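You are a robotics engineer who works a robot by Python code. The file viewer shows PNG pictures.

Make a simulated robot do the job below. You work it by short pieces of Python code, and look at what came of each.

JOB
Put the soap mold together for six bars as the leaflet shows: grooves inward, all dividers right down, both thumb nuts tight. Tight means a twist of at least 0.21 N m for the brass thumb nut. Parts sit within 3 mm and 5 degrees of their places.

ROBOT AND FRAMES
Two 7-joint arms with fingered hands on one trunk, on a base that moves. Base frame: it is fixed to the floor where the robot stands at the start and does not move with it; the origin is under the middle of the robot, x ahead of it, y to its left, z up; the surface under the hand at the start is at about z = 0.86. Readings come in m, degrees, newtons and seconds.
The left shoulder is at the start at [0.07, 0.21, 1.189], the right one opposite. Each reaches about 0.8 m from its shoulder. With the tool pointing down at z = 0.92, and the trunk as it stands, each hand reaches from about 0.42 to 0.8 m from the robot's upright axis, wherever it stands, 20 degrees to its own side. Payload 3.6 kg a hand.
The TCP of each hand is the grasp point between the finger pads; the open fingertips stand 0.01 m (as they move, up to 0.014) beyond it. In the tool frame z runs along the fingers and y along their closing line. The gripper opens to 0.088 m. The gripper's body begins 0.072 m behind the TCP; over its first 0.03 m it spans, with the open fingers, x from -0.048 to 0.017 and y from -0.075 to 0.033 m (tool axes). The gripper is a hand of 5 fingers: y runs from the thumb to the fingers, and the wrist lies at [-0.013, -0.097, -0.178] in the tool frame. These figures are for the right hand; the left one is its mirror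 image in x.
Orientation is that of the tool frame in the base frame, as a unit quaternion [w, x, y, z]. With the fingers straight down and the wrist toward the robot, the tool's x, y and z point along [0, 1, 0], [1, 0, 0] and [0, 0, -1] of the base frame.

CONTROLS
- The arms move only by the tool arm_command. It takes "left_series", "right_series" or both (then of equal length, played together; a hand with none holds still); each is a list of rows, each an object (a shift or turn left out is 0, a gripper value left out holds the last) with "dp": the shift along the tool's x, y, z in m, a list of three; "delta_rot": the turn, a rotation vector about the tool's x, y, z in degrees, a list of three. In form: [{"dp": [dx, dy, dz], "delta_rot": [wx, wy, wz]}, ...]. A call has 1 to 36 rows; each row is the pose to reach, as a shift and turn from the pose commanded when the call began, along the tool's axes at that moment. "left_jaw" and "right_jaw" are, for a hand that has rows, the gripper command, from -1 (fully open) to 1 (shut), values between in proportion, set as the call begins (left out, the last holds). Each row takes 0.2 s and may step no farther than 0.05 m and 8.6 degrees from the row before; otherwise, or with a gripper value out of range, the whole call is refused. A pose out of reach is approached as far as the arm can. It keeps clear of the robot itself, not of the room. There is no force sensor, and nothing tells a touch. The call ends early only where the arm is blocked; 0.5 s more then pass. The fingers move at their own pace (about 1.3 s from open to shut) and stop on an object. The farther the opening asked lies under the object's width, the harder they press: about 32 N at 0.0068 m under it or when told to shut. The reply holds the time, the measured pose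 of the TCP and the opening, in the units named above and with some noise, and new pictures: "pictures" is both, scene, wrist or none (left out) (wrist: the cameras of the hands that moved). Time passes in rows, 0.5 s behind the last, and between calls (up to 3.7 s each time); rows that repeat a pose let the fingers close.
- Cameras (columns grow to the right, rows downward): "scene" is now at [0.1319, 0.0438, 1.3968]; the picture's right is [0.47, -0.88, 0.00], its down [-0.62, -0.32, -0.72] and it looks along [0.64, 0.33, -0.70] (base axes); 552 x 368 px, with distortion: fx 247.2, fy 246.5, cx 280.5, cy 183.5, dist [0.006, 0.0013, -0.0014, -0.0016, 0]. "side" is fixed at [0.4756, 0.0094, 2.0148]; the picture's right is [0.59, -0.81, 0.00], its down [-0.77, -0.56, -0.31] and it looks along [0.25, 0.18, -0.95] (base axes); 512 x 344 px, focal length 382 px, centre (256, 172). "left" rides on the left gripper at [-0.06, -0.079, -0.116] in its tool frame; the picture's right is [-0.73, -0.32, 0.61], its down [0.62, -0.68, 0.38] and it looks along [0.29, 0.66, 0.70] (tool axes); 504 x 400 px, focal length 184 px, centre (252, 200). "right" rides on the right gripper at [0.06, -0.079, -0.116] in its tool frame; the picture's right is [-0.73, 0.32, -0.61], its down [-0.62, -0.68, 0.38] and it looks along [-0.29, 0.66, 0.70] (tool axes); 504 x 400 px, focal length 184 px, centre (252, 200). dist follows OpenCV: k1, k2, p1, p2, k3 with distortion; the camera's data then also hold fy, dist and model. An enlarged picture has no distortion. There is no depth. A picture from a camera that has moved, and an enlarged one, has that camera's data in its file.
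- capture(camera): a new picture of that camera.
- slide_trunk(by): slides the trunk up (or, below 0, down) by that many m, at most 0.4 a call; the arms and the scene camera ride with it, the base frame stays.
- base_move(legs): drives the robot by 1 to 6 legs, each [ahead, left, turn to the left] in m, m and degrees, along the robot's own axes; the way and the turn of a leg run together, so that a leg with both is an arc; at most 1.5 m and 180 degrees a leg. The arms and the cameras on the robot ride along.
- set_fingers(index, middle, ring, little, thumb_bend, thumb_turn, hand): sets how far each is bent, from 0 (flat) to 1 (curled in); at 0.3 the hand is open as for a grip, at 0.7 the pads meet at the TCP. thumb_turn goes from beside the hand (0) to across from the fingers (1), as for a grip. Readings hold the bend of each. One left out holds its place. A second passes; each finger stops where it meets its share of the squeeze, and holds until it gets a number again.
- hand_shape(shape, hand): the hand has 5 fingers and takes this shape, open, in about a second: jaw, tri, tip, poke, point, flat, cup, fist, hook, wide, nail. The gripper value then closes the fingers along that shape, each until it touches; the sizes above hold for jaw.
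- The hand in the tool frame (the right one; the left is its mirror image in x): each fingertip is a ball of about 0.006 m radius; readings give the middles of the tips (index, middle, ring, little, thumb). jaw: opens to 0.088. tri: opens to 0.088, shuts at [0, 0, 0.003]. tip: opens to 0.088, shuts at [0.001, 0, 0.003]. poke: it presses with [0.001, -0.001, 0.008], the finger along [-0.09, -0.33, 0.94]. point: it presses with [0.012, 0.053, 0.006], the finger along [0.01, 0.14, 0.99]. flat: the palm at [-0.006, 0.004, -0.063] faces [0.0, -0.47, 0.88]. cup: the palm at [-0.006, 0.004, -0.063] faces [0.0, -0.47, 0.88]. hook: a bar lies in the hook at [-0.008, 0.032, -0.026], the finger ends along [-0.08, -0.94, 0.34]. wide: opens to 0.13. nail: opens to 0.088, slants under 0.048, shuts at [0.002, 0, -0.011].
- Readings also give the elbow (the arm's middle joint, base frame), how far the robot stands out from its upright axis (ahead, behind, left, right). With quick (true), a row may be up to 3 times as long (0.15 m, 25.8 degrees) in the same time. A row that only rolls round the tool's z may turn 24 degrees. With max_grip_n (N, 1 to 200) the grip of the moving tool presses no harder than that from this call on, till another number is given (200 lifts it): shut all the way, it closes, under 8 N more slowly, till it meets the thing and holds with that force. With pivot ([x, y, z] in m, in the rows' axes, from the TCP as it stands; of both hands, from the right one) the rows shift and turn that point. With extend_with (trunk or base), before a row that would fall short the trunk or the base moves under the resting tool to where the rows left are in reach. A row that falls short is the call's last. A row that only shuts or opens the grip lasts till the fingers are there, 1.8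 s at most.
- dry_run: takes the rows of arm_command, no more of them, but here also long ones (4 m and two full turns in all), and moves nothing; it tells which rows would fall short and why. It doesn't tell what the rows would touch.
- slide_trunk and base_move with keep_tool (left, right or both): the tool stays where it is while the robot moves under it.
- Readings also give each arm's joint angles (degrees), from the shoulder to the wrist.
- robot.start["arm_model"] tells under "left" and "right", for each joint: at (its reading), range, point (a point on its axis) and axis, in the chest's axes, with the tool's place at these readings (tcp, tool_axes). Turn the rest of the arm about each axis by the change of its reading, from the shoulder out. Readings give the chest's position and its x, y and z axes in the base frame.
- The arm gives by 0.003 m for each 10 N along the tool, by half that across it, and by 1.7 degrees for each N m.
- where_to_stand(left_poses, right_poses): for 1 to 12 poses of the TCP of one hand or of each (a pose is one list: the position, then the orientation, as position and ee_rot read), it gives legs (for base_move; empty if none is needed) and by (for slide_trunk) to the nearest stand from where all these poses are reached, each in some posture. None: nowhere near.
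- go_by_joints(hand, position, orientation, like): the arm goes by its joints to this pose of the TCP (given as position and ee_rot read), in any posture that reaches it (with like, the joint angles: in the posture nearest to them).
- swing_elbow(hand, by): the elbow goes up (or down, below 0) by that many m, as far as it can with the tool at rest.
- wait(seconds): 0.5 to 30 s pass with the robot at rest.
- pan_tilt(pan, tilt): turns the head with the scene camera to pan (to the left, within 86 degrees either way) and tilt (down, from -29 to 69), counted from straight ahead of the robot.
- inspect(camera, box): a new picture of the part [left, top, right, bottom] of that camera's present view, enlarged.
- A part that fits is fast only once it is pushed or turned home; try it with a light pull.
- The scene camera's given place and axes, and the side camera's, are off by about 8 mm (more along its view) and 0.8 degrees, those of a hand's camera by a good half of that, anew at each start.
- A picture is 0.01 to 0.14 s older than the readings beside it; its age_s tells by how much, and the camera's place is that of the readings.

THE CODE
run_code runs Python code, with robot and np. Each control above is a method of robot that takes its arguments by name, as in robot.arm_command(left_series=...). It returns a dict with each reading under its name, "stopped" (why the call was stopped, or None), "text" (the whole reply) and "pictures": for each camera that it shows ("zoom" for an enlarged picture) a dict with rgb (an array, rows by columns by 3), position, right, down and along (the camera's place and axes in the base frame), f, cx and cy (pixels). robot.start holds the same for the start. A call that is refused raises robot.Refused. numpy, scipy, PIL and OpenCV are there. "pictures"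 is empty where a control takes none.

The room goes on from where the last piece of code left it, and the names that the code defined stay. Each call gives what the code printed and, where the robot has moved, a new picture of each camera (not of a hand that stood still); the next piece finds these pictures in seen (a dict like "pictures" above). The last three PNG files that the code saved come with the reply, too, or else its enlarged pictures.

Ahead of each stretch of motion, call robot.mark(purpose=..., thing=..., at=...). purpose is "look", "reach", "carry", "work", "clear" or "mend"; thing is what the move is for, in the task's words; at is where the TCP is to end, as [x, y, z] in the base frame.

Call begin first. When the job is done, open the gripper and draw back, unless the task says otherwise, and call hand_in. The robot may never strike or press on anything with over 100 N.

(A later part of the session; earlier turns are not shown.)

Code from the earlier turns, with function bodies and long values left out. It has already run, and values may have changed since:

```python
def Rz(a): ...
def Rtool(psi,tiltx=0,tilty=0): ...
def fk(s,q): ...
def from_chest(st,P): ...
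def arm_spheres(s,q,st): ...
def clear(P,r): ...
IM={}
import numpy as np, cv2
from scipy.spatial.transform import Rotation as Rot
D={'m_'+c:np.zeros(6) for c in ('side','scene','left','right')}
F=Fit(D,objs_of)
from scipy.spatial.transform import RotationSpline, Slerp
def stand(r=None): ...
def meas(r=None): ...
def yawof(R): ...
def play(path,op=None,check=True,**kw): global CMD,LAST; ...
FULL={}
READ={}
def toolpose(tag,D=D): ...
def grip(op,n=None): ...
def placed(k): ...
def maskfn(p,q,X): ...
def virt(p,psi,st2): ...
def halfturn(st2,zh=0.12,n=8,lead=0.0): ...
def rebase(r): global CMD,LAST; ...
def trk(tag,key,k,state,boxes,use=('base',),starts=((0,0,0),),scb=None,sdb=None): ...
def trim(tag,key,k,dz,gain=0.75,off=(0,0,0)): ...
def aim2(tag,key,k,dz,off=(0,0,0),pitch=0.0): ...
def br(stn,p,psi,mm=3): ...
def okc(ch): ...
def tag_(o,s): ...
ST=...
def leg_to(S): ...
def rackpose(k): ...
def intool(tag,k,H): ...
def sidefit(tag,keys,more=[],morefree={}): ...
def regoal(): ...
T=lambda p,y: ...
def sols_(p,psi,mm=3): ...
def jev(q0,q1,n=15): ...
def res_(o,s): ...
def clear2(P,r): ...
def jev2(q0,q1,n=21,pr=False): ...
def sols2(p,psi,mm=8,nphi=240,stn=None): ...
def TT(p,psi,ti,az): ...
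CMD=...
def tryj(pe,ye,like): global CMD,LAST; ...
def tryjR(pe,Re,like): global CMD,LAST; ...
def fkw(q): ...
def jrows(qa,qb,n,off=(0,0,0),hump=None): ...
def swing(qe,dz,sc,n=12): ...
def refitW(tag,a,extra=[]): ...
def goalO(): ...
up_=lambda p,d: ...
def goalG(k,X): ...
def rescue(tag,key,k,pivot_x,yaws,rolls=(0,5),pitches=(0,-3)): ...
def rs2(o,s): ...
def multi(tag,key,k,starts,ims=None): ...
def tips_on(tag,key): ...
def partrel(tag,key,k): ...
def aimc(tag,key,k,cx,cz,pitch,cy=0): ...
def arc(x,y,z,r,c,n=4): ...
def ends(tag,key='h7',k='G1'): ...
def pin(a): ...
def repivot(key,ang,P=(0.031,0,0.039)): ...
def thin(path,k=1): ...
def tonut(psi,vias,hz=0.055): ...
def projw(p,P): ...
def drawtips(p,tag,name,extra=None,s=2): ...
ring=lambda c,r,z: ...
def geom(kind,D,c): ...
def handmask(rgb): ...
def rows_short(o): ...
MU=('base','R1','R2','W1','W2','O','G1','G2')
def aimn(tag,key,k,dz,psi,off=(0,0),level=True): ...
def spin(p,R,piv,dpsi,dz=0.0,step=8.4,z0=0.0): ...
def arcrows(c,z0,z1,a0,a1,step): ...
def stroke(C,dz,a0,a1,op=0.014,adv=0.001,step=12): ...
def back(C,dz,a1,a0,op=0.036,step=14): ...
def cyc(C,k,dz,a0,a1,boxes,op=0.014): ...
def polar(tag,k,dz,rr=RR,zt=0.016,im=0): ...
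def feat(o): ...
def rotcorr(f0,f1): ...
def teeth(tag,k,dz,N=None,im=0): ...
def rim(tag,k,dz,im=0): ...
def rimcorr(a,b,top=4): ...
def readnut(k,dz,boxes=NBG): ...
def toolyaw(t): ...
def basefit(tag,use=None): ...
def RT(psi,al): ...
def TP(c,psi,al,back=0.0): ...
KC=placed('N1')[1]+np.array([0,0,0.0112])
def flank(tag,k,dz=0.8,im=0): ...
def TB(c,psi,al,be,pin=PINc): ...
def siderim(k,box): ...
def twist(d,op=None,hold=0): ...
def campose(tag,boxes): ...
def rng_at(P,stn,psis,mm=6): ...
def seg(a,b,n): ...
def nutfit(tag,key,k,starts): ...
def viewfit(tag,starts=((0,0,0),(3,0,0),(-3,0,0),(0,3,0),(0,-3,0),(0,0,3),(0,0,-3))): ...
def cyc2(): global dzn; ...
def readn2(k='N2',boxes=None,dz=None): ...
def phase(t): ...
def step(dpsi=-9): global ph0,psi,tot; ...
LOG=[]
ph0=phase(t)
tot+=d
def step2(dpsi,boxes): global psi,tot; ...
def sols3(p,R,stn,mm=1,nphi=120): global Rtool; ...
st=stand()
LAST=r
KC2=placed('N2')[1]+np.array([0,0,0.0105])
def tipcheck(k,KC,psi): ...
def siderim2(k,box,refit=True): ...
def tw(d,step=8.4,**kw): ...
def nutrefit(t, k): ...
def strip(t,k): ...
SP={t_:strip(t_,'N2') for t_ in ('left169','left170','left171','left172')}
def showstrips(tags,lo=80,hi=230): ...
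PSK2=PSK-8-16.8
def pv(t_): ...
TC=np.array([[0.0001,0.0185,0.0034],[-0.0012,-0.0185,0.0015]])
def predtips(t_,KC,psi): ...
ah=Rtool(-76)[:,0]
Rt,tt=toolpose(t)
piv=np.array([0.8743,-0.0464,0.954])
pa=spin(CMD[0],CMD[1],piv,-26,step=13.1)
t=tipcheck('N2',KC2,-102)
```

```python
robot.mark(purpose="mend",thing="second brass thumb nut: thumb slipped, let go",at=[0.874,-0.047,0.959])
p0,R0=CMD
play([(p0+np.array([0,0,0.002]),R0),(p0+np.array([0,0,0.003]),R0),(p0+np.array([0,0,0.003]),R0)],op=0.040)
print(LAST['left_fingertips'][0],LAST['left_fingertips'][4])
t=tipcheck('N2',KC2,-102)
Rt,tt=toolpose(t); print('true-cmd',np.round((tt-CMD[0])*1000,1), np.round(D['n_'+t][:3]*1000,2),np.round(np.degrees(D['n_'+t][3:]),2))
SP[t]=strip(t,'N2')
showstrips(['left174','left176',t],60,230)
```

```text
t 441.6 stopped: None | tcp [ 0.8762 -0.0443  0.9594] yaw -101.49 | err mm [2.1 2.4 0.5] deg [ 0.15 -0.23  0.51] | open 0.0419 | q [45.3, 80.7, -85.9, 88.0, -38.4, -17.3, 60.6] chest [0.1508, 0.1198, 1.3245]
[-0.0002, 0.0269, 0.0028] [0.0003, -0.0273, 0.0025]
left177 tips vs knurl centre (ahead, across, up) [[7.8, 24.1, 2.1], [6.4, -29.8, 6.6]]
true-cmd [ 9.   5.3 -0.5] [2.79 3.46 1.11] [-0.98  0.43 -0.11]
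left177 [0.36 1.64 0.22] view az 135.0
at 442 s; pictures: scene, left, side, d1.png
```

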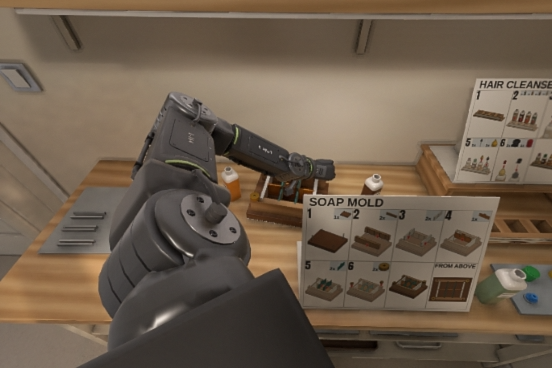

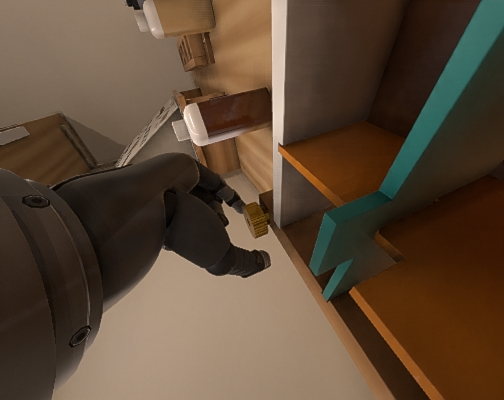

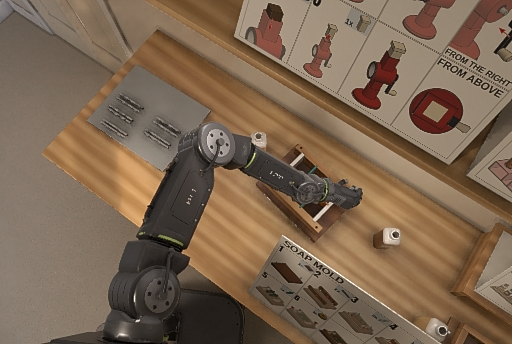

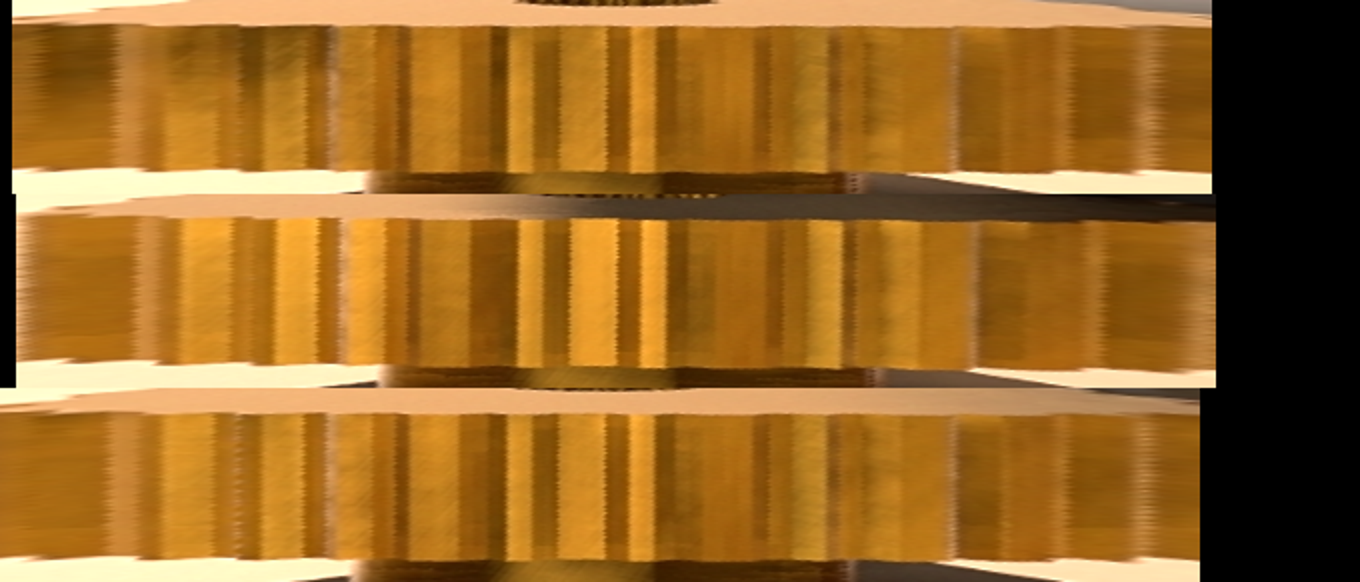

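```python
for k in READ:
    try:
        n=int(''.join(ch for ch in k if ch.isdigit()))
    except: continue
    if k.startswith('left') and n>=120:
        r=READ[k]; p,R=meas(r); ft=np.array(r['left_fingertips'])*1000
        print(k,r['time_s'],r['left_shape'],np.round(p*1000,1),'yaw %.1f'%yawof(R),'op %.1f'%(r['left_opening']*1000),'i',ft[0].round(1),'m',ft[1].round(1),'t',ft[4].round(1),'q7',r['left_joint angles'][6])
print(list(globals().keys())[-140:])
```

```text
left120 319.2 tip [754.5 167.1 956.2] yaw -70.1 op 20.9 i [-1.9 15.4  2.9] m [  7.   -2.8 -46. ] t [ -1.2 -17.9   3. ] q7 56.6
left130 321.7 tip [750.  167.2 958.1] yaw -85.7 op 18.0 i [-1.2 12.3  2.5] m [  7.4  -1.9 -49.1] t [ -2.1 -15.2   2.5] q7 54.0
left131 321.7 tip [750.  167.2 958.1] yaw -85.7 op 18.0 i [-1.2 12.3  2.5] m [  7.4  -1.9 -49.1] t [ -2.1 -15.2   2.5] q7 54.0
left132 323.4 tip [754.9 169.3 955.9] yaw -85.8 op 38.2 i [ 0.4 25.1  3.7] m [  7.3  -2.6 -39.8] t [  0.1 -25.7   2.5] q7 54.1
left133 327.1 tri [622.8 484.9 914.5] yaw -69.6 op 84.6 i [-7.5 46.7  2.8] m [ 8.5 45.6  3.2] t [ -0.4 -50.2   0.7] q7 48.2
left134 330.0 tri [624.4 483.6 886.4] yaw -70.2 op 18.7 i [-10.   17.6   2.6] m [12.  14.4  3.4] t [  1.8 -12.1   1.1] q7 57.6
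left135 331.3 tri [623.  484.5 915.9] yaw -70.2 op 19.5 i [-7.9 18.8  3.5] m [ 8.2 13.1  2.2] t [  0.1 -14.1   2.2] q7 58.9
left136 331.3 tri [623.  484.5 915.9] yaw -70.2 op 19.5 i [-7.9 18.8  3.5] m [ 8.2 13.1  2.2] t [  0.1 -14.1   2.2] q7 58.9
left137 333.8 tri [627.9 490.5 886. ] yaw -70.2 op 41.8 i [-7.2 27.3  3.9] m [ 7.3 27.5  3. ] t [ -0.2 -28.8   1.9] q7 56.8
left138 337.1 tri [623.4 487.1 883.3] yaw -70.2 op 17.5 i [-10.1  15.1   3.2] m [ 6.6 16.8  3. ] t [  0.6 -15.4   1.8] q7 63.8
left140 344.4 tri [876.  -39.1 978.6] yaw 25.6 op 18.2 i [-6.6 16.2  4.2] m [ 7.3 16.4  3. ] t [ -1.3 -15.7   2.6] q7 104.2
left141 345.7 tri [876.5 -42.1 970.6] yaw 25.1 op 18.5 i [-8.6 16.6  3. ] m [ 6.9 16.3  3.4] t [  0.  -15.2   2. ] q7 105.8
left142 346.9 tri [875.3 -42.9 963.4] yaw 25.1 op 18.3 i [-7.3 16.4  2.6] m [ 6.9 16.3  3.4] t [  0.  -15.2   2. ] q7 106.1
left143 347.8 tri [875.3 -42.5 959.5] yaw 25.1 op 18.2 i [-7.3 16.4  2.6] m [ 7.4 14.6  2.2] t [ -0.5 -17.5   3.5] q7 107.2
left144 348.5 tri [875.2 -43.7 958. ] yaw 25.0 op 18.8 i [-7.3 16.4  2.6] m [ 6.5 14.4  2.5] t [ -0.5 -17.5   3.5] q7 107.2
left145 352.3 tri [877.6 -42.2 957.5] yaw -101.5 op 18.9 i [-7.9 15.8  2.6] m [ 7.2 14.3  3.4] t [ -2.  -16.5   2. ] q7 -87.3
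left146 355.2 tri [877.6 -43.3 959.8] yaw 56.4 op 36.1 i [-7.4 24.1  2.6] m [ 7.1 23.4  2.9] t [  0.8 -23.9   1.7] q7 128.5
left147 362.1 tri [876.5 -42.4 958.9] yaw 56.0 op 36.4 i [-7.  23.7  3.2] m [ 7.1 23.7  3.4] t [ -1.1 -24.5   3.1] q7 128.9
left148 368.9 tri [876.5 -44.9 958.4] yaw 56.3 op 34.7 i [-8.2 24.   3.4] m [ 6.6 24.1  3. ] t [ -0.4 -25.2   3.1] q7 128.5
left149 375.8 tri [877.8 -43.8 958.6] yaw 56.4 op 33.8 i [-7.7 24.3  3.4] m [ 7.8 24.1  4.1] t [ -0.4 -24.4   2.6] q7 128.6
left150 382.6 tri [876.4 -43.6 957.6] yaw 56.5 op 36.3 i [-7.1 23.9  2.9] m [ 7.4 23.6  3.2] t [  0.8 -24.8   2.6] q7 128.8
left151 389.5 tri [877.8 -43.3 957.6] yaw 56.3 op 35.5 i [-7.3 24.   4.1] m [ 6.  23.8  3.2] t [  0.5 -24.7   2.1] q7 128.7
left152 396.5 tri [878.6 -43.3 958.3] yaw 56.3 op 36.1 i [-8.2 23.7  3.1] m [ 7.1 23.4  2.8] t [ -0.4 -25.6   1.7] q7 128.7
left153 403.9 tri [878.2 -42.6 955.8] yaw 56.3 op 36.0 i [-6.5 24.   2.7] m [ 8.  24.6  3.1] t [  0.  -23.2   2.3] q7 128.7
left154 407.8 tri [878.6 -43.3 954. ] yaw -104.4 op 18.6 i [-7.  15.7  3.1] m [ 8.2 15.6  3.4] t [ -3.9 -17.1   2.4] q7 -92.5
left155 410.1 tri [875.9 -43.8 955.1] yaw 10.6 op 36.9 i [-7.5 23.7  2.7] m [ 7.7 23.7  3. ] t [  0.8 -24.    1.9] q7 103.1
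left156 412.6 tri [876.5 -37.4 953.4] yaw 10.6 op 14.0 i [-7.7 14.9  4. ] m [9.6 8.3 1.3] t [  8.3 -11.    1. ] q7 102.9
left157 413.4 tri [879.1 -36.1 955. ] yaw 1.8 op 16.2 i [-6.6 15.8  4.6] m [ 7.6 10.7  1.5] t [ 8.  -9.9 -0.2] q7 96.9
left158 415.3 tri [877.4 -44.3 954.4] yaw 1.6 op 36.3 i [-7.5 24.   4.3] m [ 7.8 24.1  2.7] t [ -0.3 -25.1   2.7] q7 96.7
left159 417.0 tri [877.3 -44.8 954.4] yaw 1.5 op 18.2 i [-7.8 15.   3.1] m [ 9.5 15.9  2.5] t [  0.2 -16.    1.9] q7 96.8
left160 418.7 tri [877.2 -44.5 954.6] yaw -7.6 op 19.0 i [-8.7 15.3  2.4] m [ 7.6 16.3  2.9] t [  0.2 -16.    1.9] q7 89.1
left161 419.6 tri [877.5 -44.6 954.5] yaw -16.3 op 19.1 i [-8.1 15.9  2.6] m [ 7.6 16.3  2.9] t [  0.2 -16.    1.9] q7 80.5
left162 420.3 tri [877.8 -44.6 954.7] yaw -25.6 op 19.0 i [-8.1 15.9  2.6] m [ 7.9 15.1  2.6] t [  0.1 -18.5   2. ] q7 69.4
left163 421.1 tri [878.6 -43.5 956.1] yaw -34.6 op 19.5 i [-7.5 14.6  2.7] m [ 7.9 15.1  2.6] t [ -0.6 -18.4   2.6] q7 56.6
left164 421.9 tri [878.7 -43.9 956.3] yaw -43.2 op 19.4 i [-7.4 14.   2.8] m [ 7.9 15.1  2.6] t [  0.4 -18.4   3.7] q7 36.5
left165 422.7 tri [878.4 -43.8 956.3] yaw -52.5 op 19.4 i [-7.4 14.   2.8] m [ 7.9 15.1  2.6] t [  0.4 -18.4   3.7] q7 8.6
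left166 423.6 tri [878.5 -43.7 956.3] yaw -68.3 op 19.4 i [-7.4 14.   2.8] m [ 7.9 15.1  2.6] t [ -1.5 -18.    3.2] q7 -37.4
left167 424.4 tri [879.  -43.7 956.4] yaw -84.2 op 19.3 i [-8.1 15.2  2.9] m [ 7.6 14.2  2.9] t [ -0.8 -18.9   2.8] q7 -65.4
left168 425.3 tri [877.  -44.4 956.2] yaw -100.2 op 19.5 i [-8.1 15.2  2.9] m [ 7.6 14.2  2.9] t [ -3.3 -17.9   3.4] q7 -86.7
left169 429.0 tip [866.1 -45.8 977.3] yaw -75.5 op 81.2 i [-1.1 48.7  1.4] m [  8.   -2.7 -35.5] t [ -0.5 -49.    1.4] q7 40.9
left170 430.6 tip [878.6 -45.4 954. ] yaw -75.5 op 38.0 i [-0.3 24.5  3.3] m [  7.   -2.9 -39. ] t [  0.9 -24.6   2.6] q7 44.0
left171 432.8 tip [880.6 -42.7 955.5] yaw -75.4 op 19.9 i [ 0.1 16.4  3.4] m [  7.1  -3.4 -46. ] t [ -0.1 -15.1   2.4] q7 44.0
left172 433.7 tip [881.1 -43.1 955.7] yaw -83.0 op 19.2 i [ 0.1 16.4  3.4] m [  7.8  -2.1 -49.1] t [ -1.2 -16.2   1.5] q7 44.9
left173 434.9 tip [884.3 -47.1 956.7] yaw -100.0 op 17.6 i [ 0.1 12.1  1.8] m [  7.8  -2.1 -49.1] t [  0.9 -14.1   1.5] q7 60.8
left174 436.6 tip [878.6 -45.  956.9] yaw -100.3 op 38.8 i [-0.2 25.4  2.4] m [  6.9  -2.8 -40. ] t [  0.3 -26.1   2.8] q7 60.5
left175 437.8 tip [875.8 -45.  957.2] yaw -75.6 op 38.8 i [-0.2 25.4  2.4] m [  6.9  -2.8 -40. ] t [  0.3 -26.1   2.8] q7 42.7
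left176 440.3 tip [879.4 -52.5 957.8] yaw -101.0 op 9.6 i [-1.   6.3  1.2] m [  6.7  -1.8 -49.2] t [ 2.3  5.1 -3.8] q7 61.2
left177 441.6 tip [876.2 -44.3 959.4] yaw -101.5 op 41.9 i [-0.2 26.9  2.8] m [  7.5  -2.7 -40.3] t [  0.3 -27.3   2.5] q7 60.6
['arcrows', 'zz', 'hi', 'ret', 'fw', 'nutz', 'stroke', 'NBZ', 'tagn', 'cyc', 'dz', 'd2', 'ndi', 'NZ', 'RR', 'AA', 'polar', 'feat', 'rotcorr', 'FE', 'ts', 'a_', 'cc', 'teeth', 'rows', 'z_', 'rim', 'rimcorr', 'RM', 'NBG', 'LASTRIM', 'readnut', 'toolyaw', 'base0', 'basefit', 'RT', 'PIN', 'TP', 'K1', 'al', 'AL', 'PSK', 'NBT', 'PINc', 'KC', 'flank', 'TB', 'xh', 'Rn_', 'pin_cmd', 'pn', 'Rnew', 'pnew', 'SZ', 'sn', 'siderim', 'SB1', 'twist', 's2', 'campose', 'CB', 'cA', 'cA2', 'qA', 'chA', 'rA', 'cB', 'qB', 'chB', 'rB', 'am', 'rng_at', 'hd', 'cz', 'stn', 'turnseg', 'mine', 'k_', 'gl', 'DY', 'psn', 'psv', 's4', 'pv_', 'nutfit', 'fr', 'pd', 'dx', 'dy', 'NB3', 'SCN2', 'Ra', 'ta', 'NB4', 'b_prev', 'viewfit', 'ret2', 'okk', 'HI', 'LO', 'NBZ2', 'dzn', 'cyc2', 'readn2', 'zt', 'LOG', 'phase', 'BX', 'ph0', 'tot', 'step', 'step2', 'sols3', 'KC2', 'cam', 'OFF2', 'hv', 'SB2', 'ptrue', 'tipcheck', 'siderim2', 's5', 'yh', 's6', 'tw', 's7', 'nutrefit', 'strip', 'SP', 'showstrips', 'PSK2', 'L0', 'pa_', 'Ra_', 'pb_', 'Rb_', 'TC', 'predtips', 'ah', 'ft']
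at 442 s; pictures: none, as the robot has not moved
```

```python
print(LOG); print(tot, ph0)
for k in READ:
    try: n=int(''.join(ch for ch in k if ch.isdigit()))
    except: continue
    if k.startswith('left') and 95<=n<=120:
        r=READ[k]; p,R=meas(r); ft=np.array(r['left_fingertips'])*1000
        print(k,r['time_s'],r['left_shape'],np.round(p*1000,1),'yaw %.1f'%yawof(R),'op %.1f'%(r['left_opening']*1000),'i',ft[0].round(1),'m',ft[1].round(1),'t',ft[4].round(1))
```

```text
[(-8.0, np.float64(-9.071104002201622), 'left160'), (-17.0, np.float64(-16.46269514365129), 'left161'), (-26.0, np.float64(-25.48984162029116), 'left162'), (-35.0, np.float64(-32.95684623845307), 'left163'), (-44.0, np.float64(-43.196762443347836), 'left164'), (-53.0, np.float64(-52.23331703210212), 'left165'), (-69.0, np.float64(-65.73331703210212), 'left166'), (-85.0, np.float64(-79.93331703210212), 'left167'), (-101.0, np.float64(-89.23331703210212), 'left168')]
-89.23331703210212 6.873778107784943
left95 223.1 fingers [838.5  24.6 962.2] yaw -98.4 op 0.2 i [-4.3 -5.  -3. ] m [ 8.2 -3.4 -5.9] t [ -0.2 -15.7   3.7]
left96 224.5 fingers [836.   23.4 947.6] yaw -98.1 op 0.2 i [-3.8 -5.1 -3.4] m [ 8.2 -3.4 -5.9] t [ -0.5 -16.    3.3]
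left97 233.0 tri [644.8 562.3 913. ] yaw -67.7 op 38.2 i [-6.7 24.6  4.2] m [ 7.2 25.7  3.2] t [ -0.6 -27.1   2.7]
left98 235.6 tri [644.  561.4 884.1] yaw -68.2 op 18.9 i [-7.9 13.9  2.6] m [ 6.8 15.4  2.9] t [ -0.4 -17.8   1.9]
left99 236.3 tri [644.  561.4 884.1] yaw -68.2 op 17.8 i [-8.7 13.8  2.8] m [ 7.  14.5  3. ] t [  0.2 -16.7   2.5]
left100 240.0 tri [743.9 163.7 980. ] yaw -59.7 op 18.2 i [-6.7 14.2  3. ] m [ 7.  14.5  3. ] t [ -0.6 -17.1   2.4]
left101 241.3 tri [745.4 161.8 972.7] yaw -60.1 op 18.2 i [-6.7 14.2  3. ] m [ 7.2 14.9  2.7] t [  0.9 -16.7   2.2]
left102 242.2 tri [744.2 163.8 966.6] yaw -60.2 op 18.2 i [-6.7 14.2  3. ] m [ 7.2 14.9  2.7] t [  0.6 -17.6   2.9]
left103 243.1 tri [743.7 161.5 962.7] yaw -59.7 op 18.2 i [-6.7 14.2  3. ] m [ 7.2 14.9  2.7] t [  0.6 -17.6   2.9]
left104 243.8 tri [745.  163.  958.4] yaw -59.7 op 18.2 i [-6.7 14.2  3. ] m [ 7.2 14.9  2.7] t [  0.6 -17.6   2.9]
left105 244.3 tri [745.5 162.2 959.6] yaw -59.7 op 18.3 i [-6.7 14.2  3. ] m [ 7.2 14.9  2.7] t [  0.6 -17.6   2.9]
left106 247.7 tri [744.  164.4 957.5] yaw -167.5 op 18.2 i [-7.2 13.6  3.3] m [ 9.1 14.2  4.4] t [  0.6 -17.6   2.9]
left107 251.0 tri [744.8 163.1 959.5] yaw 0.3 op 35.4 i [-7.2 24.3  2.9] m [ 7.1 24.2  2.4] t [ -0.7 -25.2   3.7]
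left108 258.6 tri [744.9 164.2 960.1] yaw 0.2 op 35.1 i [-6.6 23.5  4.1] m [ 8.8 23.8  4. ] t [ -0.3 -24.7   3.2]
left109 265.8 tri [744.2 163.1 959.1] yaw 0.2 op 37.3 i [-8.6 22.9  3.5] m [ 8.2 23.5  3.1] t [  0.4 -25.6   2. ]
left110 272.6 tri [743.9 163.1 959.3] yaw 0.3 op 35.7 i [-8.4 24.5  4.2] m [ 8.3 24.2  3.7] t [  0.7 -24.3   2.4]
left111 279.6 tri [743.7 162.2 958.3] yaw -0.0 op 36.6 i [-6.  24.1  2.5] m [ 8.  23.8  2.6] t [ -1.5 -25.4   2.1]
left112 286.5 tri [744.7 162.4 958.8] yaw 0.1 op 36.6 i [-8.1 23.9  2. ] m [ 7.  24.   3.5] t [ -0.5 -25.1   2.4]
left113 293.3 tri [744.  163.6 957.8] yaw 0.5 op 36.0 i [-6.7 23.8  4.8] m [ 7.5 23.7  4.6] t [  0.5 -25.    1.4]
left114 300.3 tri [742.9 162.6 956. ] yaw 0.2 op 36.2 i [-7.9 24.1  2.5] m [ 8.2 24.5  2.8] t [  0.3 -25.2   2.1]
left115 307.5 tri [742.5 163.2 955.5] yaw 0.2 op 37.2 i [-7.  23.5  2.9] m [ 7.3 23.9  2.9] t [  0.  -24.7   2.2]
left116 309.4 tri [742.3 161.8 954.1] yaw -53.6 op 19.7 i [-2.4 15.5  3.4] m [ 5.7 15.7  1.9] t [ -3.4 -14.4   2.5]
left117 311.0 tri [741.4 166.4 953.4] yaw -68.8 op 15.1 i [-5.2  0.9 -2.7] m [ 5.9 18.4  3.1] t [  5.3 -11.    1. ]
left118 315.6 tip [745.6 164.7 976.2] yaw -69.6 op 88.0 i [-1.  50.3  1.7] m [  8.2  -3.1 -36.1] t [  0.6 -50.2   1.2]
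left119 317.0 tip [757.2 169.2 956.3] yaw -69.9 op 33.5 i [ 0.3 21.8  3.6] m [  6.4  -3.2 -39.8] t [  0.5 -23.3   2.8]
left120 319.2 tip [754.5 167.1 956.2] yaw -70.1 op 20.9 i [-1.9 15.4  2.9] m [  7.   -2.8 -46. ] t [ -1.2 -17.9   3. ]
at 442 s; pictures: none, as the robot has not moved
```

```python
print('N1 start offset:',predtips('left119',KC,-70),'after close',predtips('left120',KC,-70), 'KC',KC)
b_old=D['base'].copy(); print('base',b_old, 'N2',placed('N2')[1],KC2)
t='left177'
n174=D['n_left174'].copy()
D['n_'+t][:]=n174
D['base'][:2]+=[-0.003,-0.001]
F.run([FULL[t]],{'base':(None,np.array([0.01,0.01,1e-5,0.1,1e-5,1e-5]))},rads=(10,8,5,3,2),use=list(MU),verbose=False)
F.run([FULL[t]]+IM[t],{'base':(None,np.array([0.01,0.01,1e-5,0.1,1e-5,1e-5])),'n_'+t:(n174,np.array([0.0007,0.0007,0.001,0.002,0.002,0.002]))},rads=(8,5,3,2),use=list(MU),verbose=False)
print('base',np.round(D['base'][:2]*1000,1),np.degrees(D['base'][3]),'moved',np.round((D['base']-b_old)[:2]*1000,1),np.degrees(D['base'][3]-b_old[3]))
print('n',np.round(D['n_'+t][:3]*1000,2),np.round(np.degrees(D['n_'+t][3:]),2))
print(placed('N2')[1],placed('N1')[1])
im=F.draw(FULL[t],list(MU)) if False else None
```

```text
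N1 start offset: [[1.6, 19.6, -1.1], [-0.8, -17.3, -1.2]] after close [[-1.3, 19.8, -2.0], [-3.7, -17.1, 0.6]] KC [0.7594 0.1712 0.9534]
base [ 0.8192  0.0649  0.8919  1.441   0.     -0.    ] N2 [ 0.8779 -0.0427  0.942 ] [ 0.8778 -0.0427  0.9525]
base [817.2  64.4] 81.23320685775944 moved [-2.  -0.5] -1.3287637002017472
n [ 2.48  1.69 -0.67] [-0.05  0.08  0.24]
[ 0.8733 -0.0446  0.942 ] [0.7609 0.1722 0.9421]
(p, name=None, sc=2, use=None)
at 442 s; pictures: none, as the robot has not moved
```

```python
b_new=D['base'].copy(); D['base'][:]=b_old
for t_,k_,ps in [('left119','N1',-70),('left120','N1',-70),('left130','N1',-86),('left132','N1',-86),('left170','N2',-76),('left171','N2',-76),('left172','N2',-84),('left173','N2',-100.8),('left175','N2',-76)]:
    try:
        c,dx=nutrefit(t_,k_)
        print(t_,'nut dx',np.round(dx[:3]*1000,2),'tips',predtips(t_,c+np.array([0,0,0.0105]),ps), 'n',np.round(D['n_'+t_][:3]*1000,1))
    except Exception as e: print(t_,e)
D['base'][:]=b_new
KC2=placed('N2')[1]+np.array([0,0,0.0105]); KC1=placed('N1')[1]+np.array([0,0,0.0105]); print(KC2,KC1)
q0=np.array(LAST['left_joint angles'])
for ps in (-64,-68,-72,-76,-90,-102,-108):
    p,R=TB(KC2,ps,55,4)
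    S=sols3(p,R,st)
    S=[s for s in S]
    print(ps,len(S),type(S[0]) if S else None)
    break
print(S[:2])
```

```text
left119 nut dx [-0.88 -0.48 -0.53] tips [[0.7, 18.5, 0.2], [-1.7, -18.5, 0.1]] n [ 2.4 -0.8  0.8]
left120 nut dx [-0.64 -0.05 -0.37] tips [[-2.1, 19.1, -0.9], [-4.4, -17.8, 1.6]] n [ 1.1 -0.9  0.9]
left130 nut dx [0. 0. 0.] tips [[-6.1, 20.7, -0.6], [-8.7, -16.2, 2.0]] n [ 1.4 -1.2 -0.7]
left132 nut dx [0. 0. 0.] tips [[-1.1, 20.6, -1.6], [-3.6, -16.3, 1.0]] n [ 1.4 -0.7  1.9]
left170 nut dx [-0.16  0.25 -0.25] tips [[3.7, 19.8, -2.5], [1.4, -17.1, 0.3]] n [ 2.2  0.9 -1.9]
left171 nut dx [-0.52  0.35 -0.29] tips [[5.5, 16.8, -1.3], [3.1, -20.1, 1.4]] n [ 2.3  1.6 -2.4]
left172 nut dx [-0.15  0.26 -0.11] tips [[5.9, 17.0, -1.1], [3.2, -19.9, 1.6]] n [ 2.4  0.4 -1.5]
left173 nut dx [0.29 0.71 0.01] tips [[11.9, 17.4, -0.3], [9.0, -19.5, 2.2]] n [ 1.4  1.2 -2.3]
left175 nut dx [ 0.25 -0.31 -0.36] tips [[2.4, 18.7, -0.3], [-0.2, -18.2, 2.5]] n [ 1.9 -0.3  0.7]
[ 0.8733 -0.0446  0.9525] [0.7609 0.1722 0.9526]
-64 98 <class 'numpy.ndarray'>
[array([ 57.3591,  68.0558, -95.6393,  88.7549,   2.7871, -58.2395,  45.3038]), array([  62.733 ,   67.7271, -102.8113,   88.7549,    3.5513,  -58.1208,   47.8273])]
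at 442 s; pictures: none, as the robot has not moved
```

```python
qref={-76:np.array([53.1,73.8,-91.4,91.5,-4.1,-46.1,42.7]),-102:np.array([45.3,80.7,-85.9,88.0,-38.4,-17.3,60.6])}
def qat(ps,al=55,be=4,K=None):
    p,R=TB(KC2 if K is None else K,ps,al,be); S=sols3(p,R,st,nphi=720)
    u=(ps+76)/(-26); qr=qref[-76]+u*(qref[-102]-qref[-76])
    return S[np.argmin(np.linalg.norm((S-qr)[:,:4],axis=1)+0.05*np.linalg.norm((S-qr)[:,4:],axis=1))]
for ps in (-62,-66,-70,-76,-90,-102,-106):
    q=qat(ps); P,r=arm_spheres('left',q,st); p,R=TB(KC2,ps,55,4); cam_=p+R@np.array([-0.06,-0.079,-0.116])
    print(ps,np.round(q),clear(P,r),'cam',np.round(cam_,3))
for k in ST: print(k,np.round(placed(k)[1],3))
from scipy.ndimage import gaussian_filter1d as gf
def trans(ps0,ps1,dur,sig=0.1):
    pss=np.linspace(ps0,ps1,13); Q=np.array([qat(x) for x in pss]); co=[np.polyfit(pss,Q[:,j],4) for j in range(7)]
    tt_=np.arange(-0.5,dur+0.5,0.01); ps=ps0+(ps1-ps0)*np.clip(tt_/dur,0,1); Qt=np.array([np.polyval(c,ps) for c in co]).T; Qf=gf(Qt,sig/0.01,axis=0,mode='nearest'); pf=gf(ps,sig/0.01,mode='nearest')
    out=[]
    for q,x in list(zip(Qf,pf))[30:-30:10]:
        p,R,_,_=fk('left',q); p0_,R0_,_,_=fk('left',np.array([np.polyval(c,x) for c in co]))
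        e=from_chest(st,np.array([p]))[0]-from_chest(st,np.array([p0_]))[0]; out.append(np.r_[x,e@Rtool(x)*[1,1,-1]*1000])
    return np.round(out,1)
print(trans(-70,-102,0.4)); print(trans(-70,-102,0.6))
```

```text
-62 [ 57.  67. -94.  88.   4. -60.  45.] (np.float64(0.023111480756968644), 'leaf') cam [ 0.72  -0.039  0.976]
-66 [ 55.  69. -93.  89.   1. -56.  44.] (np.float64(0.023874575011689034), 'leaf') cam [ 0.721 -0.028  0.976]
-70 [ 55.  71. -94.  90.  -1. -53.  44.] (np.float64(0.026253137563661835), 'leaf') cam [ 0.723 -0.018  0.976]
-76 [ 52.  73. -92.  91.  -6. -46.  44.] (np.float64(0.033026306424096055), 'leaf') cam [ 0.726 -0.002  0.976]
-90 [ 48.  77. -90.  90. -19. -31.  48.] (np.float64(0.05836546701823893), 'leaf') cam [0.741 0.032 0.976]
-102 [ 44.  80. -86.  87. -42. -18.  64.] (np.float64(0.08145385057331181), 'table') cam [0.76  0.058 0.976]
-106 [ 43.  80. -85.  85. -58. -14.  78.] (np.float64(0.08147247817425288), 'table') cam [0.767 0.066 0.976]
R1 [0.886 0.053 0.892]
R2 [0.748 0.075 0.892]
W2 [ 0.804 -0.015  0.892]
W1 [0.828 0.143 0.892]
O [0.816 0.063 0.892]
G2 [0.821 0.089 0.892]
G1 [0.813 0.038 0.892]
N1 [0.761 0.172 0.942]
N2 [ 0.873 -0.045  0.942]
[[ -70.1    0.     0.     0. ]
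 [ -70.7    0.1    0.2    0.1]
 [ -73.2    0.7    0.8    0.2]
 [ -78.7    1.5    1.7    0.5]
 [ -86.     2.2    2.8    1.7]
 [ -93.3    2.2    3.3    2.6]
 [ -98.8    1.1    1.8    1.5]
 [-101.3    0.2    0.4    0.3]]
[[ -70.     0.     0.     0. ]
 [ -70.4    0.1    0.1    0. ]
 [ -72.1    0.3    0.4    0.1]
 [ -75.8    0.6    0.7    0.1]
 [ -80.7    0.8    0.9    0.2]
 [ -86.     1.     1.3    0.7]
 [ -91.3    1.2    1.8    1.4]
 [ -96.2    1.1    1.8    1.5]
 [ -99.9    0.5    0.9    0.8]
 [-101.6    0.1    0.2    0.2]]
at 442 s; pictures: none, as the robot has not moved
```

```python
for ps in (-50,-54,-58):
    q=qat(ps); P,r=arm_spheres('left',q,st); print(ps,np.round(q),clear(P,r))
print(trans(-58,-94,0.6)); print(trans(-54,-90,0.6))
t='left177'; Rt,tt=toolpose(t); print('true-cmd',np.round((tt-CMD[0])*1000,1),predtips(t,KC2,-102))
```

```text
-50 [ 61.  62. -97.  83.  12. -70.  48.] (np.float64(0.019102038123317025), 'leaf')
-54 [ 59.  64. -96.  85.   9. -67.  47.] (np.float64(0.018730896247000958), 'leaf')
-58 [ 58.  65. -95.  87.   6. -64.  46.] (np.float64(0.019832332744131737), 'leaf')
[[-58.1   0.    0.   -0. ]
 [-58.5   0.1   0.1  -0. ]
 [-60.4   0.3   0.3  -0.1]
 [-64.5   0.7   0.5  -0.2]
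 [-70.1   0.9   0.7  -0.2]
 [-76.    1.    0.9   0. ]
 [-81.9   1.1   1.2   0.5]
 [-87.5   1.    1.2   0.7]
 [-91.6   0.5   0.6   0.4]
 [-93.5   0.1   0.1   0.1]]
[[-54.1   0.    0.   -0. ]
 [-54.5   0.1   0.   -0. ]
 [-56.4   0.3   0.2  -0.1]
 [-60.5   0.7   0.5  -0.3]
 [-66.1   0.9   0.6  -0.4]
 [-72.    1.    0.8  -0.2]
 [-77.9   1.1   1.    0.2]
 [-83.5   0.9   1.    0.4]
 [-87.6   0.5   0.5   0.3]
 [-89.5   0.1   0.1   0.1]]
true-cmd [ 4.7  3.7 -0.4] [[8.1, 15.6, 2.7], [5.5, -21.3, 5.5]]
at 442 s; pictures: none, as the robot has not moved
```

```python
PT=TC.mean(0)*[1,0,1]
OFFS=np.array([0.0032,0.0033,-0.0007])
def aim(K,ps,off,ahead=0.0003,up=-0.0006,al=55,be=4):
    c=K+ahead*Rtool(ps)[:,0]+np.array([0,0,up])-off
    return TB(c,ps,al,be,PT)
def swingto(K,ps0,ps1,off,n=None,**kw):
    c0=CMD[0]+CMD[1]@PT; p1,R1=aim(K,ps1,off,**kw); c1=p1+R1@PT
    n=n or int(np.ceil(abs(ps1-ps0)/8.4)); out=[]
    for i in range(1,n+1):
        u=i/n; R=Slerp([0,1],Rot.from_matrix([CMD[1],R1]))(u).as_matrix(); c=c0+(c1-c0)*min(1,u*1.4)
        out.append((c-R@PT,R))
    return out
pa=swingto(KC2,-102,-60,OFFS,n=6)
print(okc(pa)[0])
robot.mark(purpose="reach",thing="second brass thumb nut: new hold for tightening",at=[float(x) for x in np.round(pa[-1][0],3)])
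play(pa,op=0.036)
t=tipcheck('N2',KC2,-60)
c,dx=nutrefit(t,'N2'); print(predtips(t,KC2,-60),predtips(t,c+np.array([0,0,0.0105]),-60))
Rt,tt=toolpose(t); print('true-cmd',np.round((tt-CMD[0])*1000,1))
print(clear(*arm_spheres('left',np.array(LAST['left_joint angles']),stand())[:2]))
SP[t]=strip(t,'N2')
showstrips(['left175',t],90,260)
```

```text
True
t 443.4 stopped: None | tcp [ 0.8706 -0.0468  0.9544] yaw -59.58 | err mm [ 1.6  1.9 -0.1] deg [-0.03  0.14  0.43] | open 0.0368 | q [54.4, 66.7, -90.2, 88.2, 4.7, -62.8, 43.9] chest [0.1515, 0.1202, 1.3261]
left178 tips vs knurl centre (ahead, across, up) [[3.7, 25.7, -2.9], [1.8, -23.2, 1.0]]
[[3.7, 19.6, -2.5], [1.0, -17.3, 0.2]] [[3.9, 19.9, -2.1], [1.2, -17.0, 0.6]]
true-cmd [ 5.6  3.3 -1.3]
(np.float64(0.021637217004752726), 'leaf')
left178 [ 0.11  0.33 -0.4 ] view az 178.5
at 443 s; pictures: scene, left, side, d1.png
```

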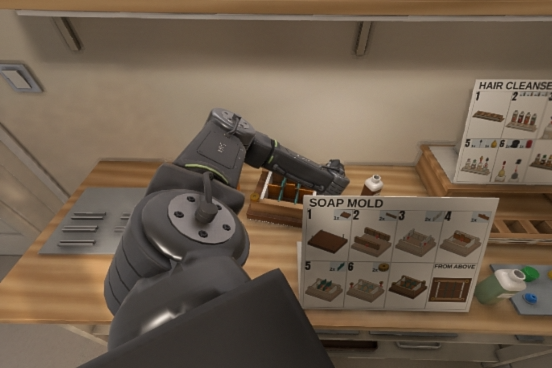

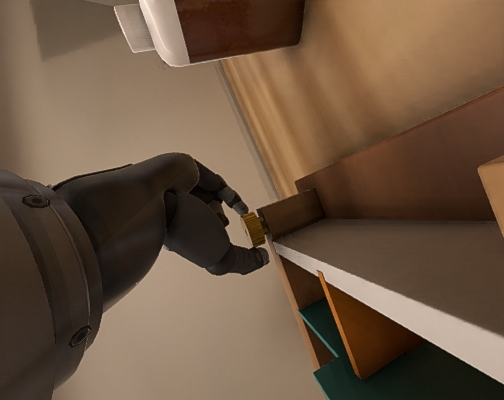

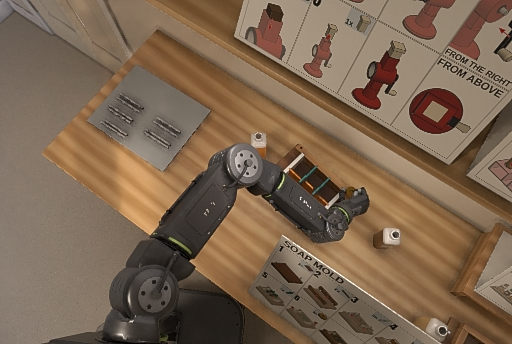

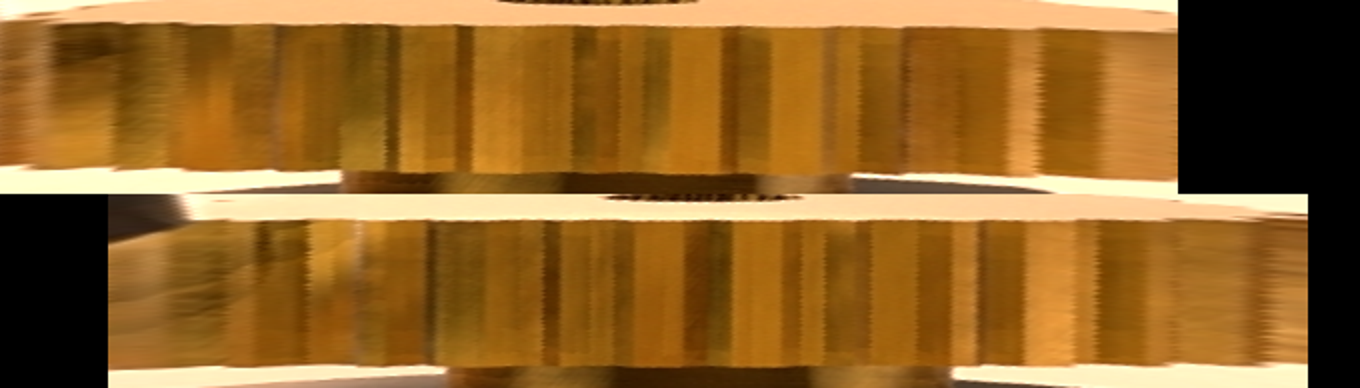

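```python
B=Rtool(-60)
play([(CMD[0]-0.0022*B[:,0]-0.0014*B[:,1],CMD[1])],op=0.030)
t=tipcheck('N2',KC2,-60)
c,dx=nutrefit(t,'N2'); print(predtips(t,KC2,-60),predtips(t,c+np.array([0,0,0.0105]),-60))
Rt,tt=toolpose(t); print('true-cmd',np.round((tt-CMD[0])*1000,1))
SP[t]=strip(t,'N2')
```

```text
t 444.2 stopped: None | tcp [ 0.8687 -0.045   0.9547] yaw -59.69 | err mm [2.3 3.6 0.2] deg [0.05 0.05 0.32] | open 0.0289 | q [54.2, 66.9, -90.2, 88.8, 4.4, -63.2, 44.1] chest [0.1515, 0.1204, 1.3261]
left179 tips vs knurl centre (ahead, across, up) [[2.5, 18.8, -2.2], [0.7, -21.7, 0.7]]
[[2.1, 17.9, -2.7], [-0.5, -19.0, -0.1]] [[2.6, 18.0, -2.3], [0.0, -18.9, 0.3]]
true-cmd [ 6.   3.9 -1.5]
left179 [-0.22  0.43 -0.4 ] view az 177.9
at 444 s; pictures: scene, left, side, d1.png
```

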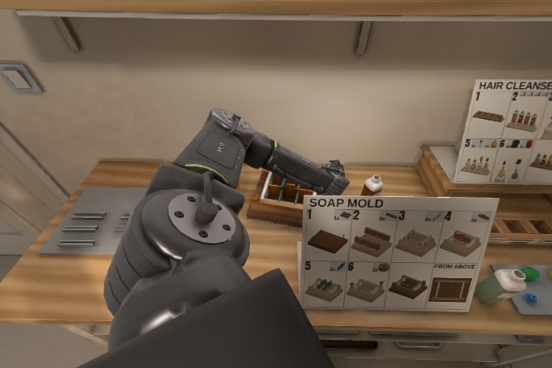

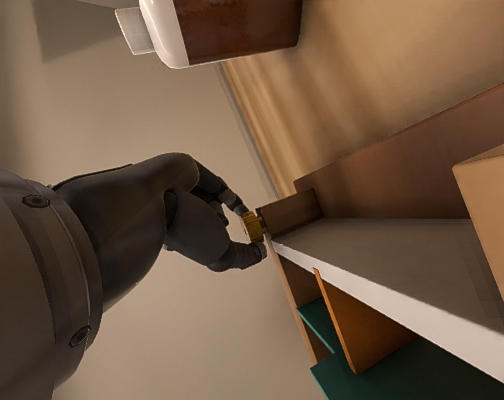

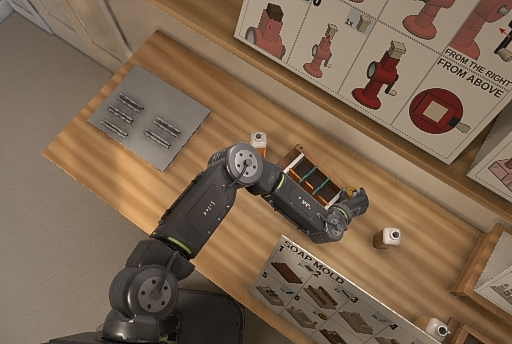

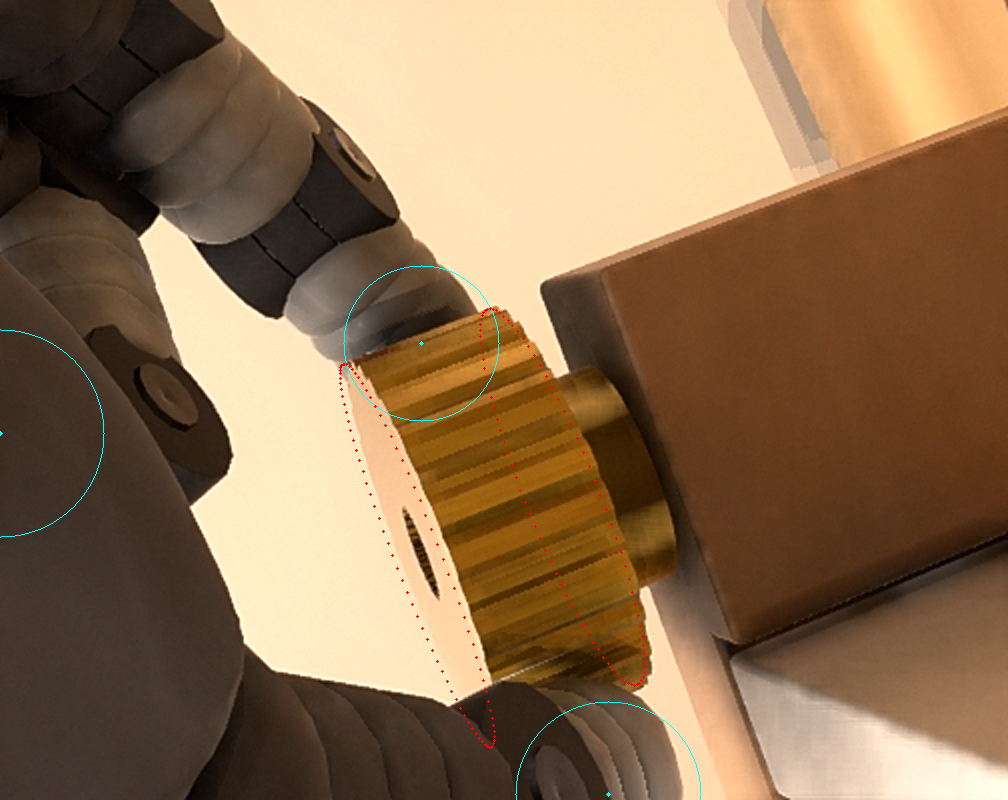

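```python
def snap(total,ps0,op=0.0135,back=0.0005,fr=(0.015,0.045,0.36,0.68,1.0)):
    global piv
    B=Rtool(ps0); p0=CMD[0]-back*B[:,0]; R0=CMD[1]; piv=p0+R0@PT
    pa=[(piv+Rz(total*u)@(p0-piv),Rz(total*u)@R0) for u in fr]
    ok=okc(spin(p0,R0,piv,total,step=8.0))[0]
    if not ok: print('not reachable'); return False
    play(pa,op=op,check=False,quick=True); print('  tips',LAST['left_fingertips'][0],LAST['left_fingertips'][4])
    return True
robot.mark(purpose="work",thing="second brass thumb nut: tighten",at=[float(x) for x in np.round(CMD[0],3)])
snap(-35,-60)
t=tipcheck('N2',KC2,-95); SP[t]=strip(t,'N2'); tl=t
grip(0.036)
t=tipcheck('N2',KC2,-95); SP[t]=strip(t,'N2')
Rt,tt=toolpose(t); print('true-cmd',np.round((tt-CMD[0])*1000,1))
showstrips(['left177','left175',tl,t],60,230)
```

```text
t 445.9 stopped: None | tcp [ 0.869  -0.0435  0.9553] yaw -93.93 | err mm [3.3 4.3 0.8] deg [ 0.11 -0.1   1.06] | open 0.0185 | q [48.4, 79.0, -90.0, 91.0, -23.3, -27.2, 50.2] chest [0.1514, 0.1207, 1.3268]
  tips [0.0014, 0.0178, 0.0046] [-0.0042, -0.0145, 0.002]
left180 tips vs knurl centre (ahead, across, up) [[2.7, 14.7, -1.0], [-3.3, -17.6, -1.6]]
left180 [-0.39  0.83 -0.11] view az 142.9
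t 447.5 stopped: None | tcp [ 0.8689 -0.0455  0.9535] yaw -94.51 | err mm [ 3.2  2.3 -1. ] deg [0.03 0.18 0.51] | open 0.0389 | q [48.2, 79.0, -89.7, 90.9, -24.3, -26.6, 51.2] chest [0.1522, 0.1196, 1.3266]
left181 tips vs knurl centre (ahead, across, up) [[0.5, 22.9, -2.0], [-1.6, -24.9, 1.0]]
left181 [ 0.24  0.94 -0.  ] view az 143.3
true-cmd [ 5.1  3.8 -1.2]
at 448 s; pictures: scene, left, side, d1.png
```

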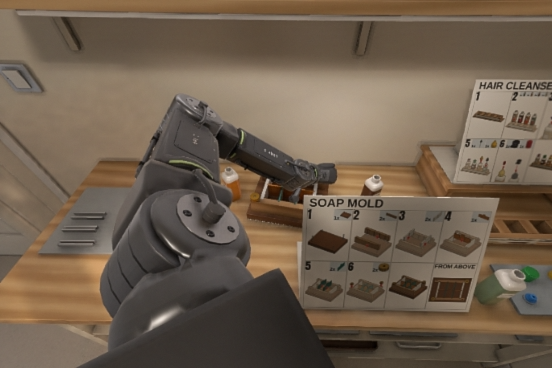

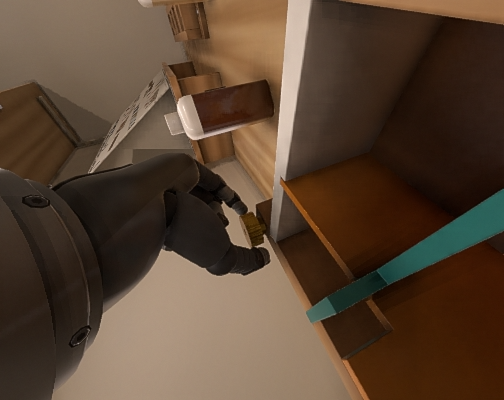

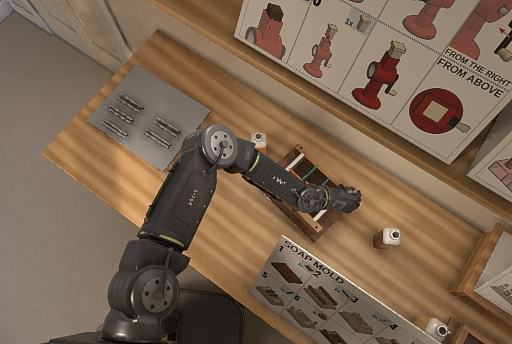

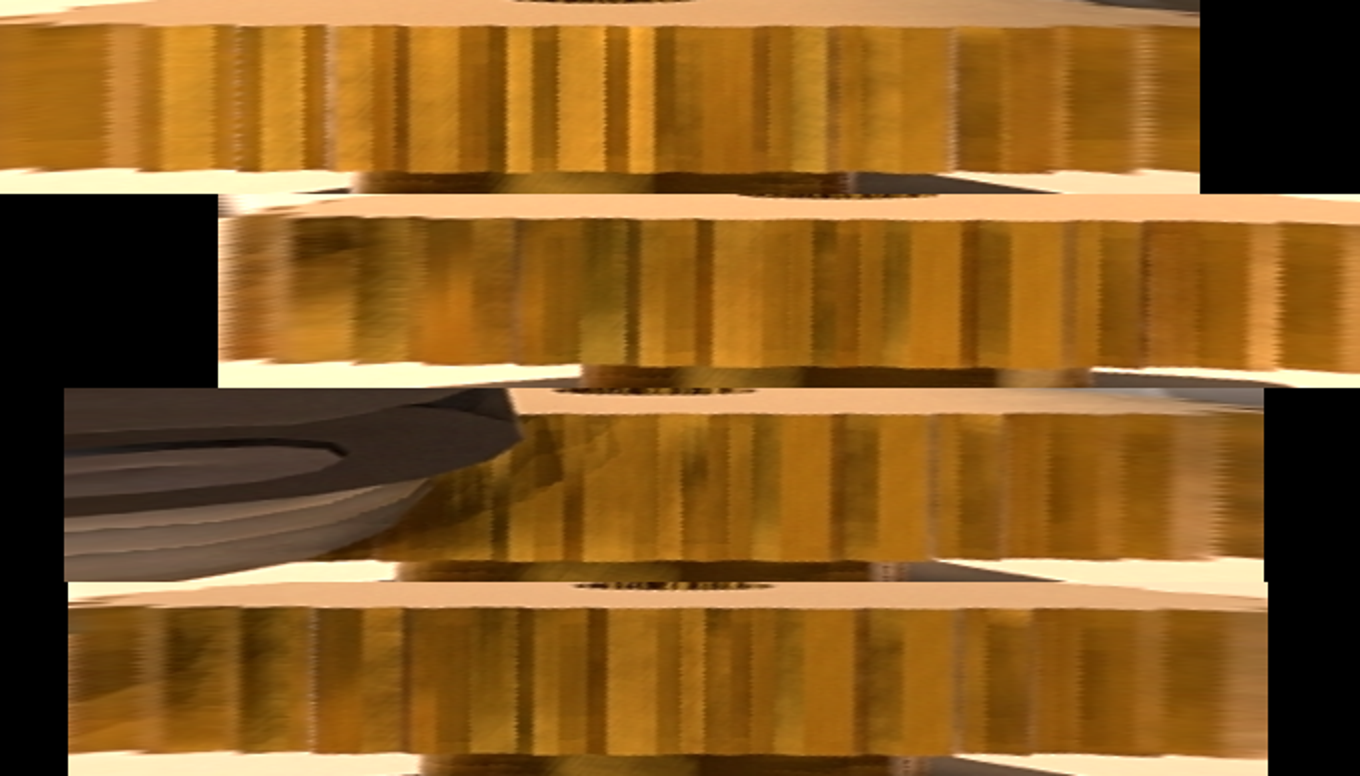

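```python
Ra,ta=pv('left180'); Rb,tb=pv('left181')
print('loaded-unloaded by camera: mm',np.round((ta-tb)*1000,2),'deg',np.round(Rot.from_matrix(Ra@Rb.T).as_rotvec(degrees=True),2))
OFFS=np.array([0.0056,0.0033,-0.0013])
pa=swingto(KC2,-95,-60,OFFS,n=5,ahead=0.0005,up=-0.0008)
robot.mark(purpose="reach",thing="second brass thumb nut: new hold for tightening",at=[float(x) for x in np.round(pa[-1][0],3)])
play(pa,op=0.033)
t=tipcheck('N2',KC2,-60)
c,dx=nutrefit(t,'N2'); print(predtips(t,KC2,-60),predtips(t,c+np.array([0,0,0.0105]),-60))
Rt,tt=toolpose(t); print('true-cmd',np.round((tt-CMD[0])*1000,1))
SP[t]=strip(t,'N2')
showstrips(['left178','left179',t],90,260)
```

```text
loaded-unloaded by camera: mm [0.64 2.45 1.12] deg [ 0.27 -0.3   0.54]
t 449.1 stopped: None | tcp [ 0.8687 -0.0465  0.9563] yaw -59.77 | err mm [1.9 2.1 1.4] deg [-0.11 -0.14  0.22] | open 0.0345 | q [55.4, 67.1, -91.6, 89.0, 4.6, -63.2, 44.5] chest [0.1519, 0.1194, 1.3266]
left182 tips vs knurl centre (ahead, across, up) [[2.1, 22.9, -1.7], [0.6, -24.5, 2.7]]
[[2.4, 18.3, -1.6], [-0.2, -18.6, 1.1]] [[2.4, 18.5, -1.1], [-0.2, -18.4, 1.5]]
true-cmd [ 6.1  3.7 -0.8]
left182 [ 0.17  0.13 -0.43] view az 178.1
at 449 s; pictures: scene, left, side, d1.png
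```

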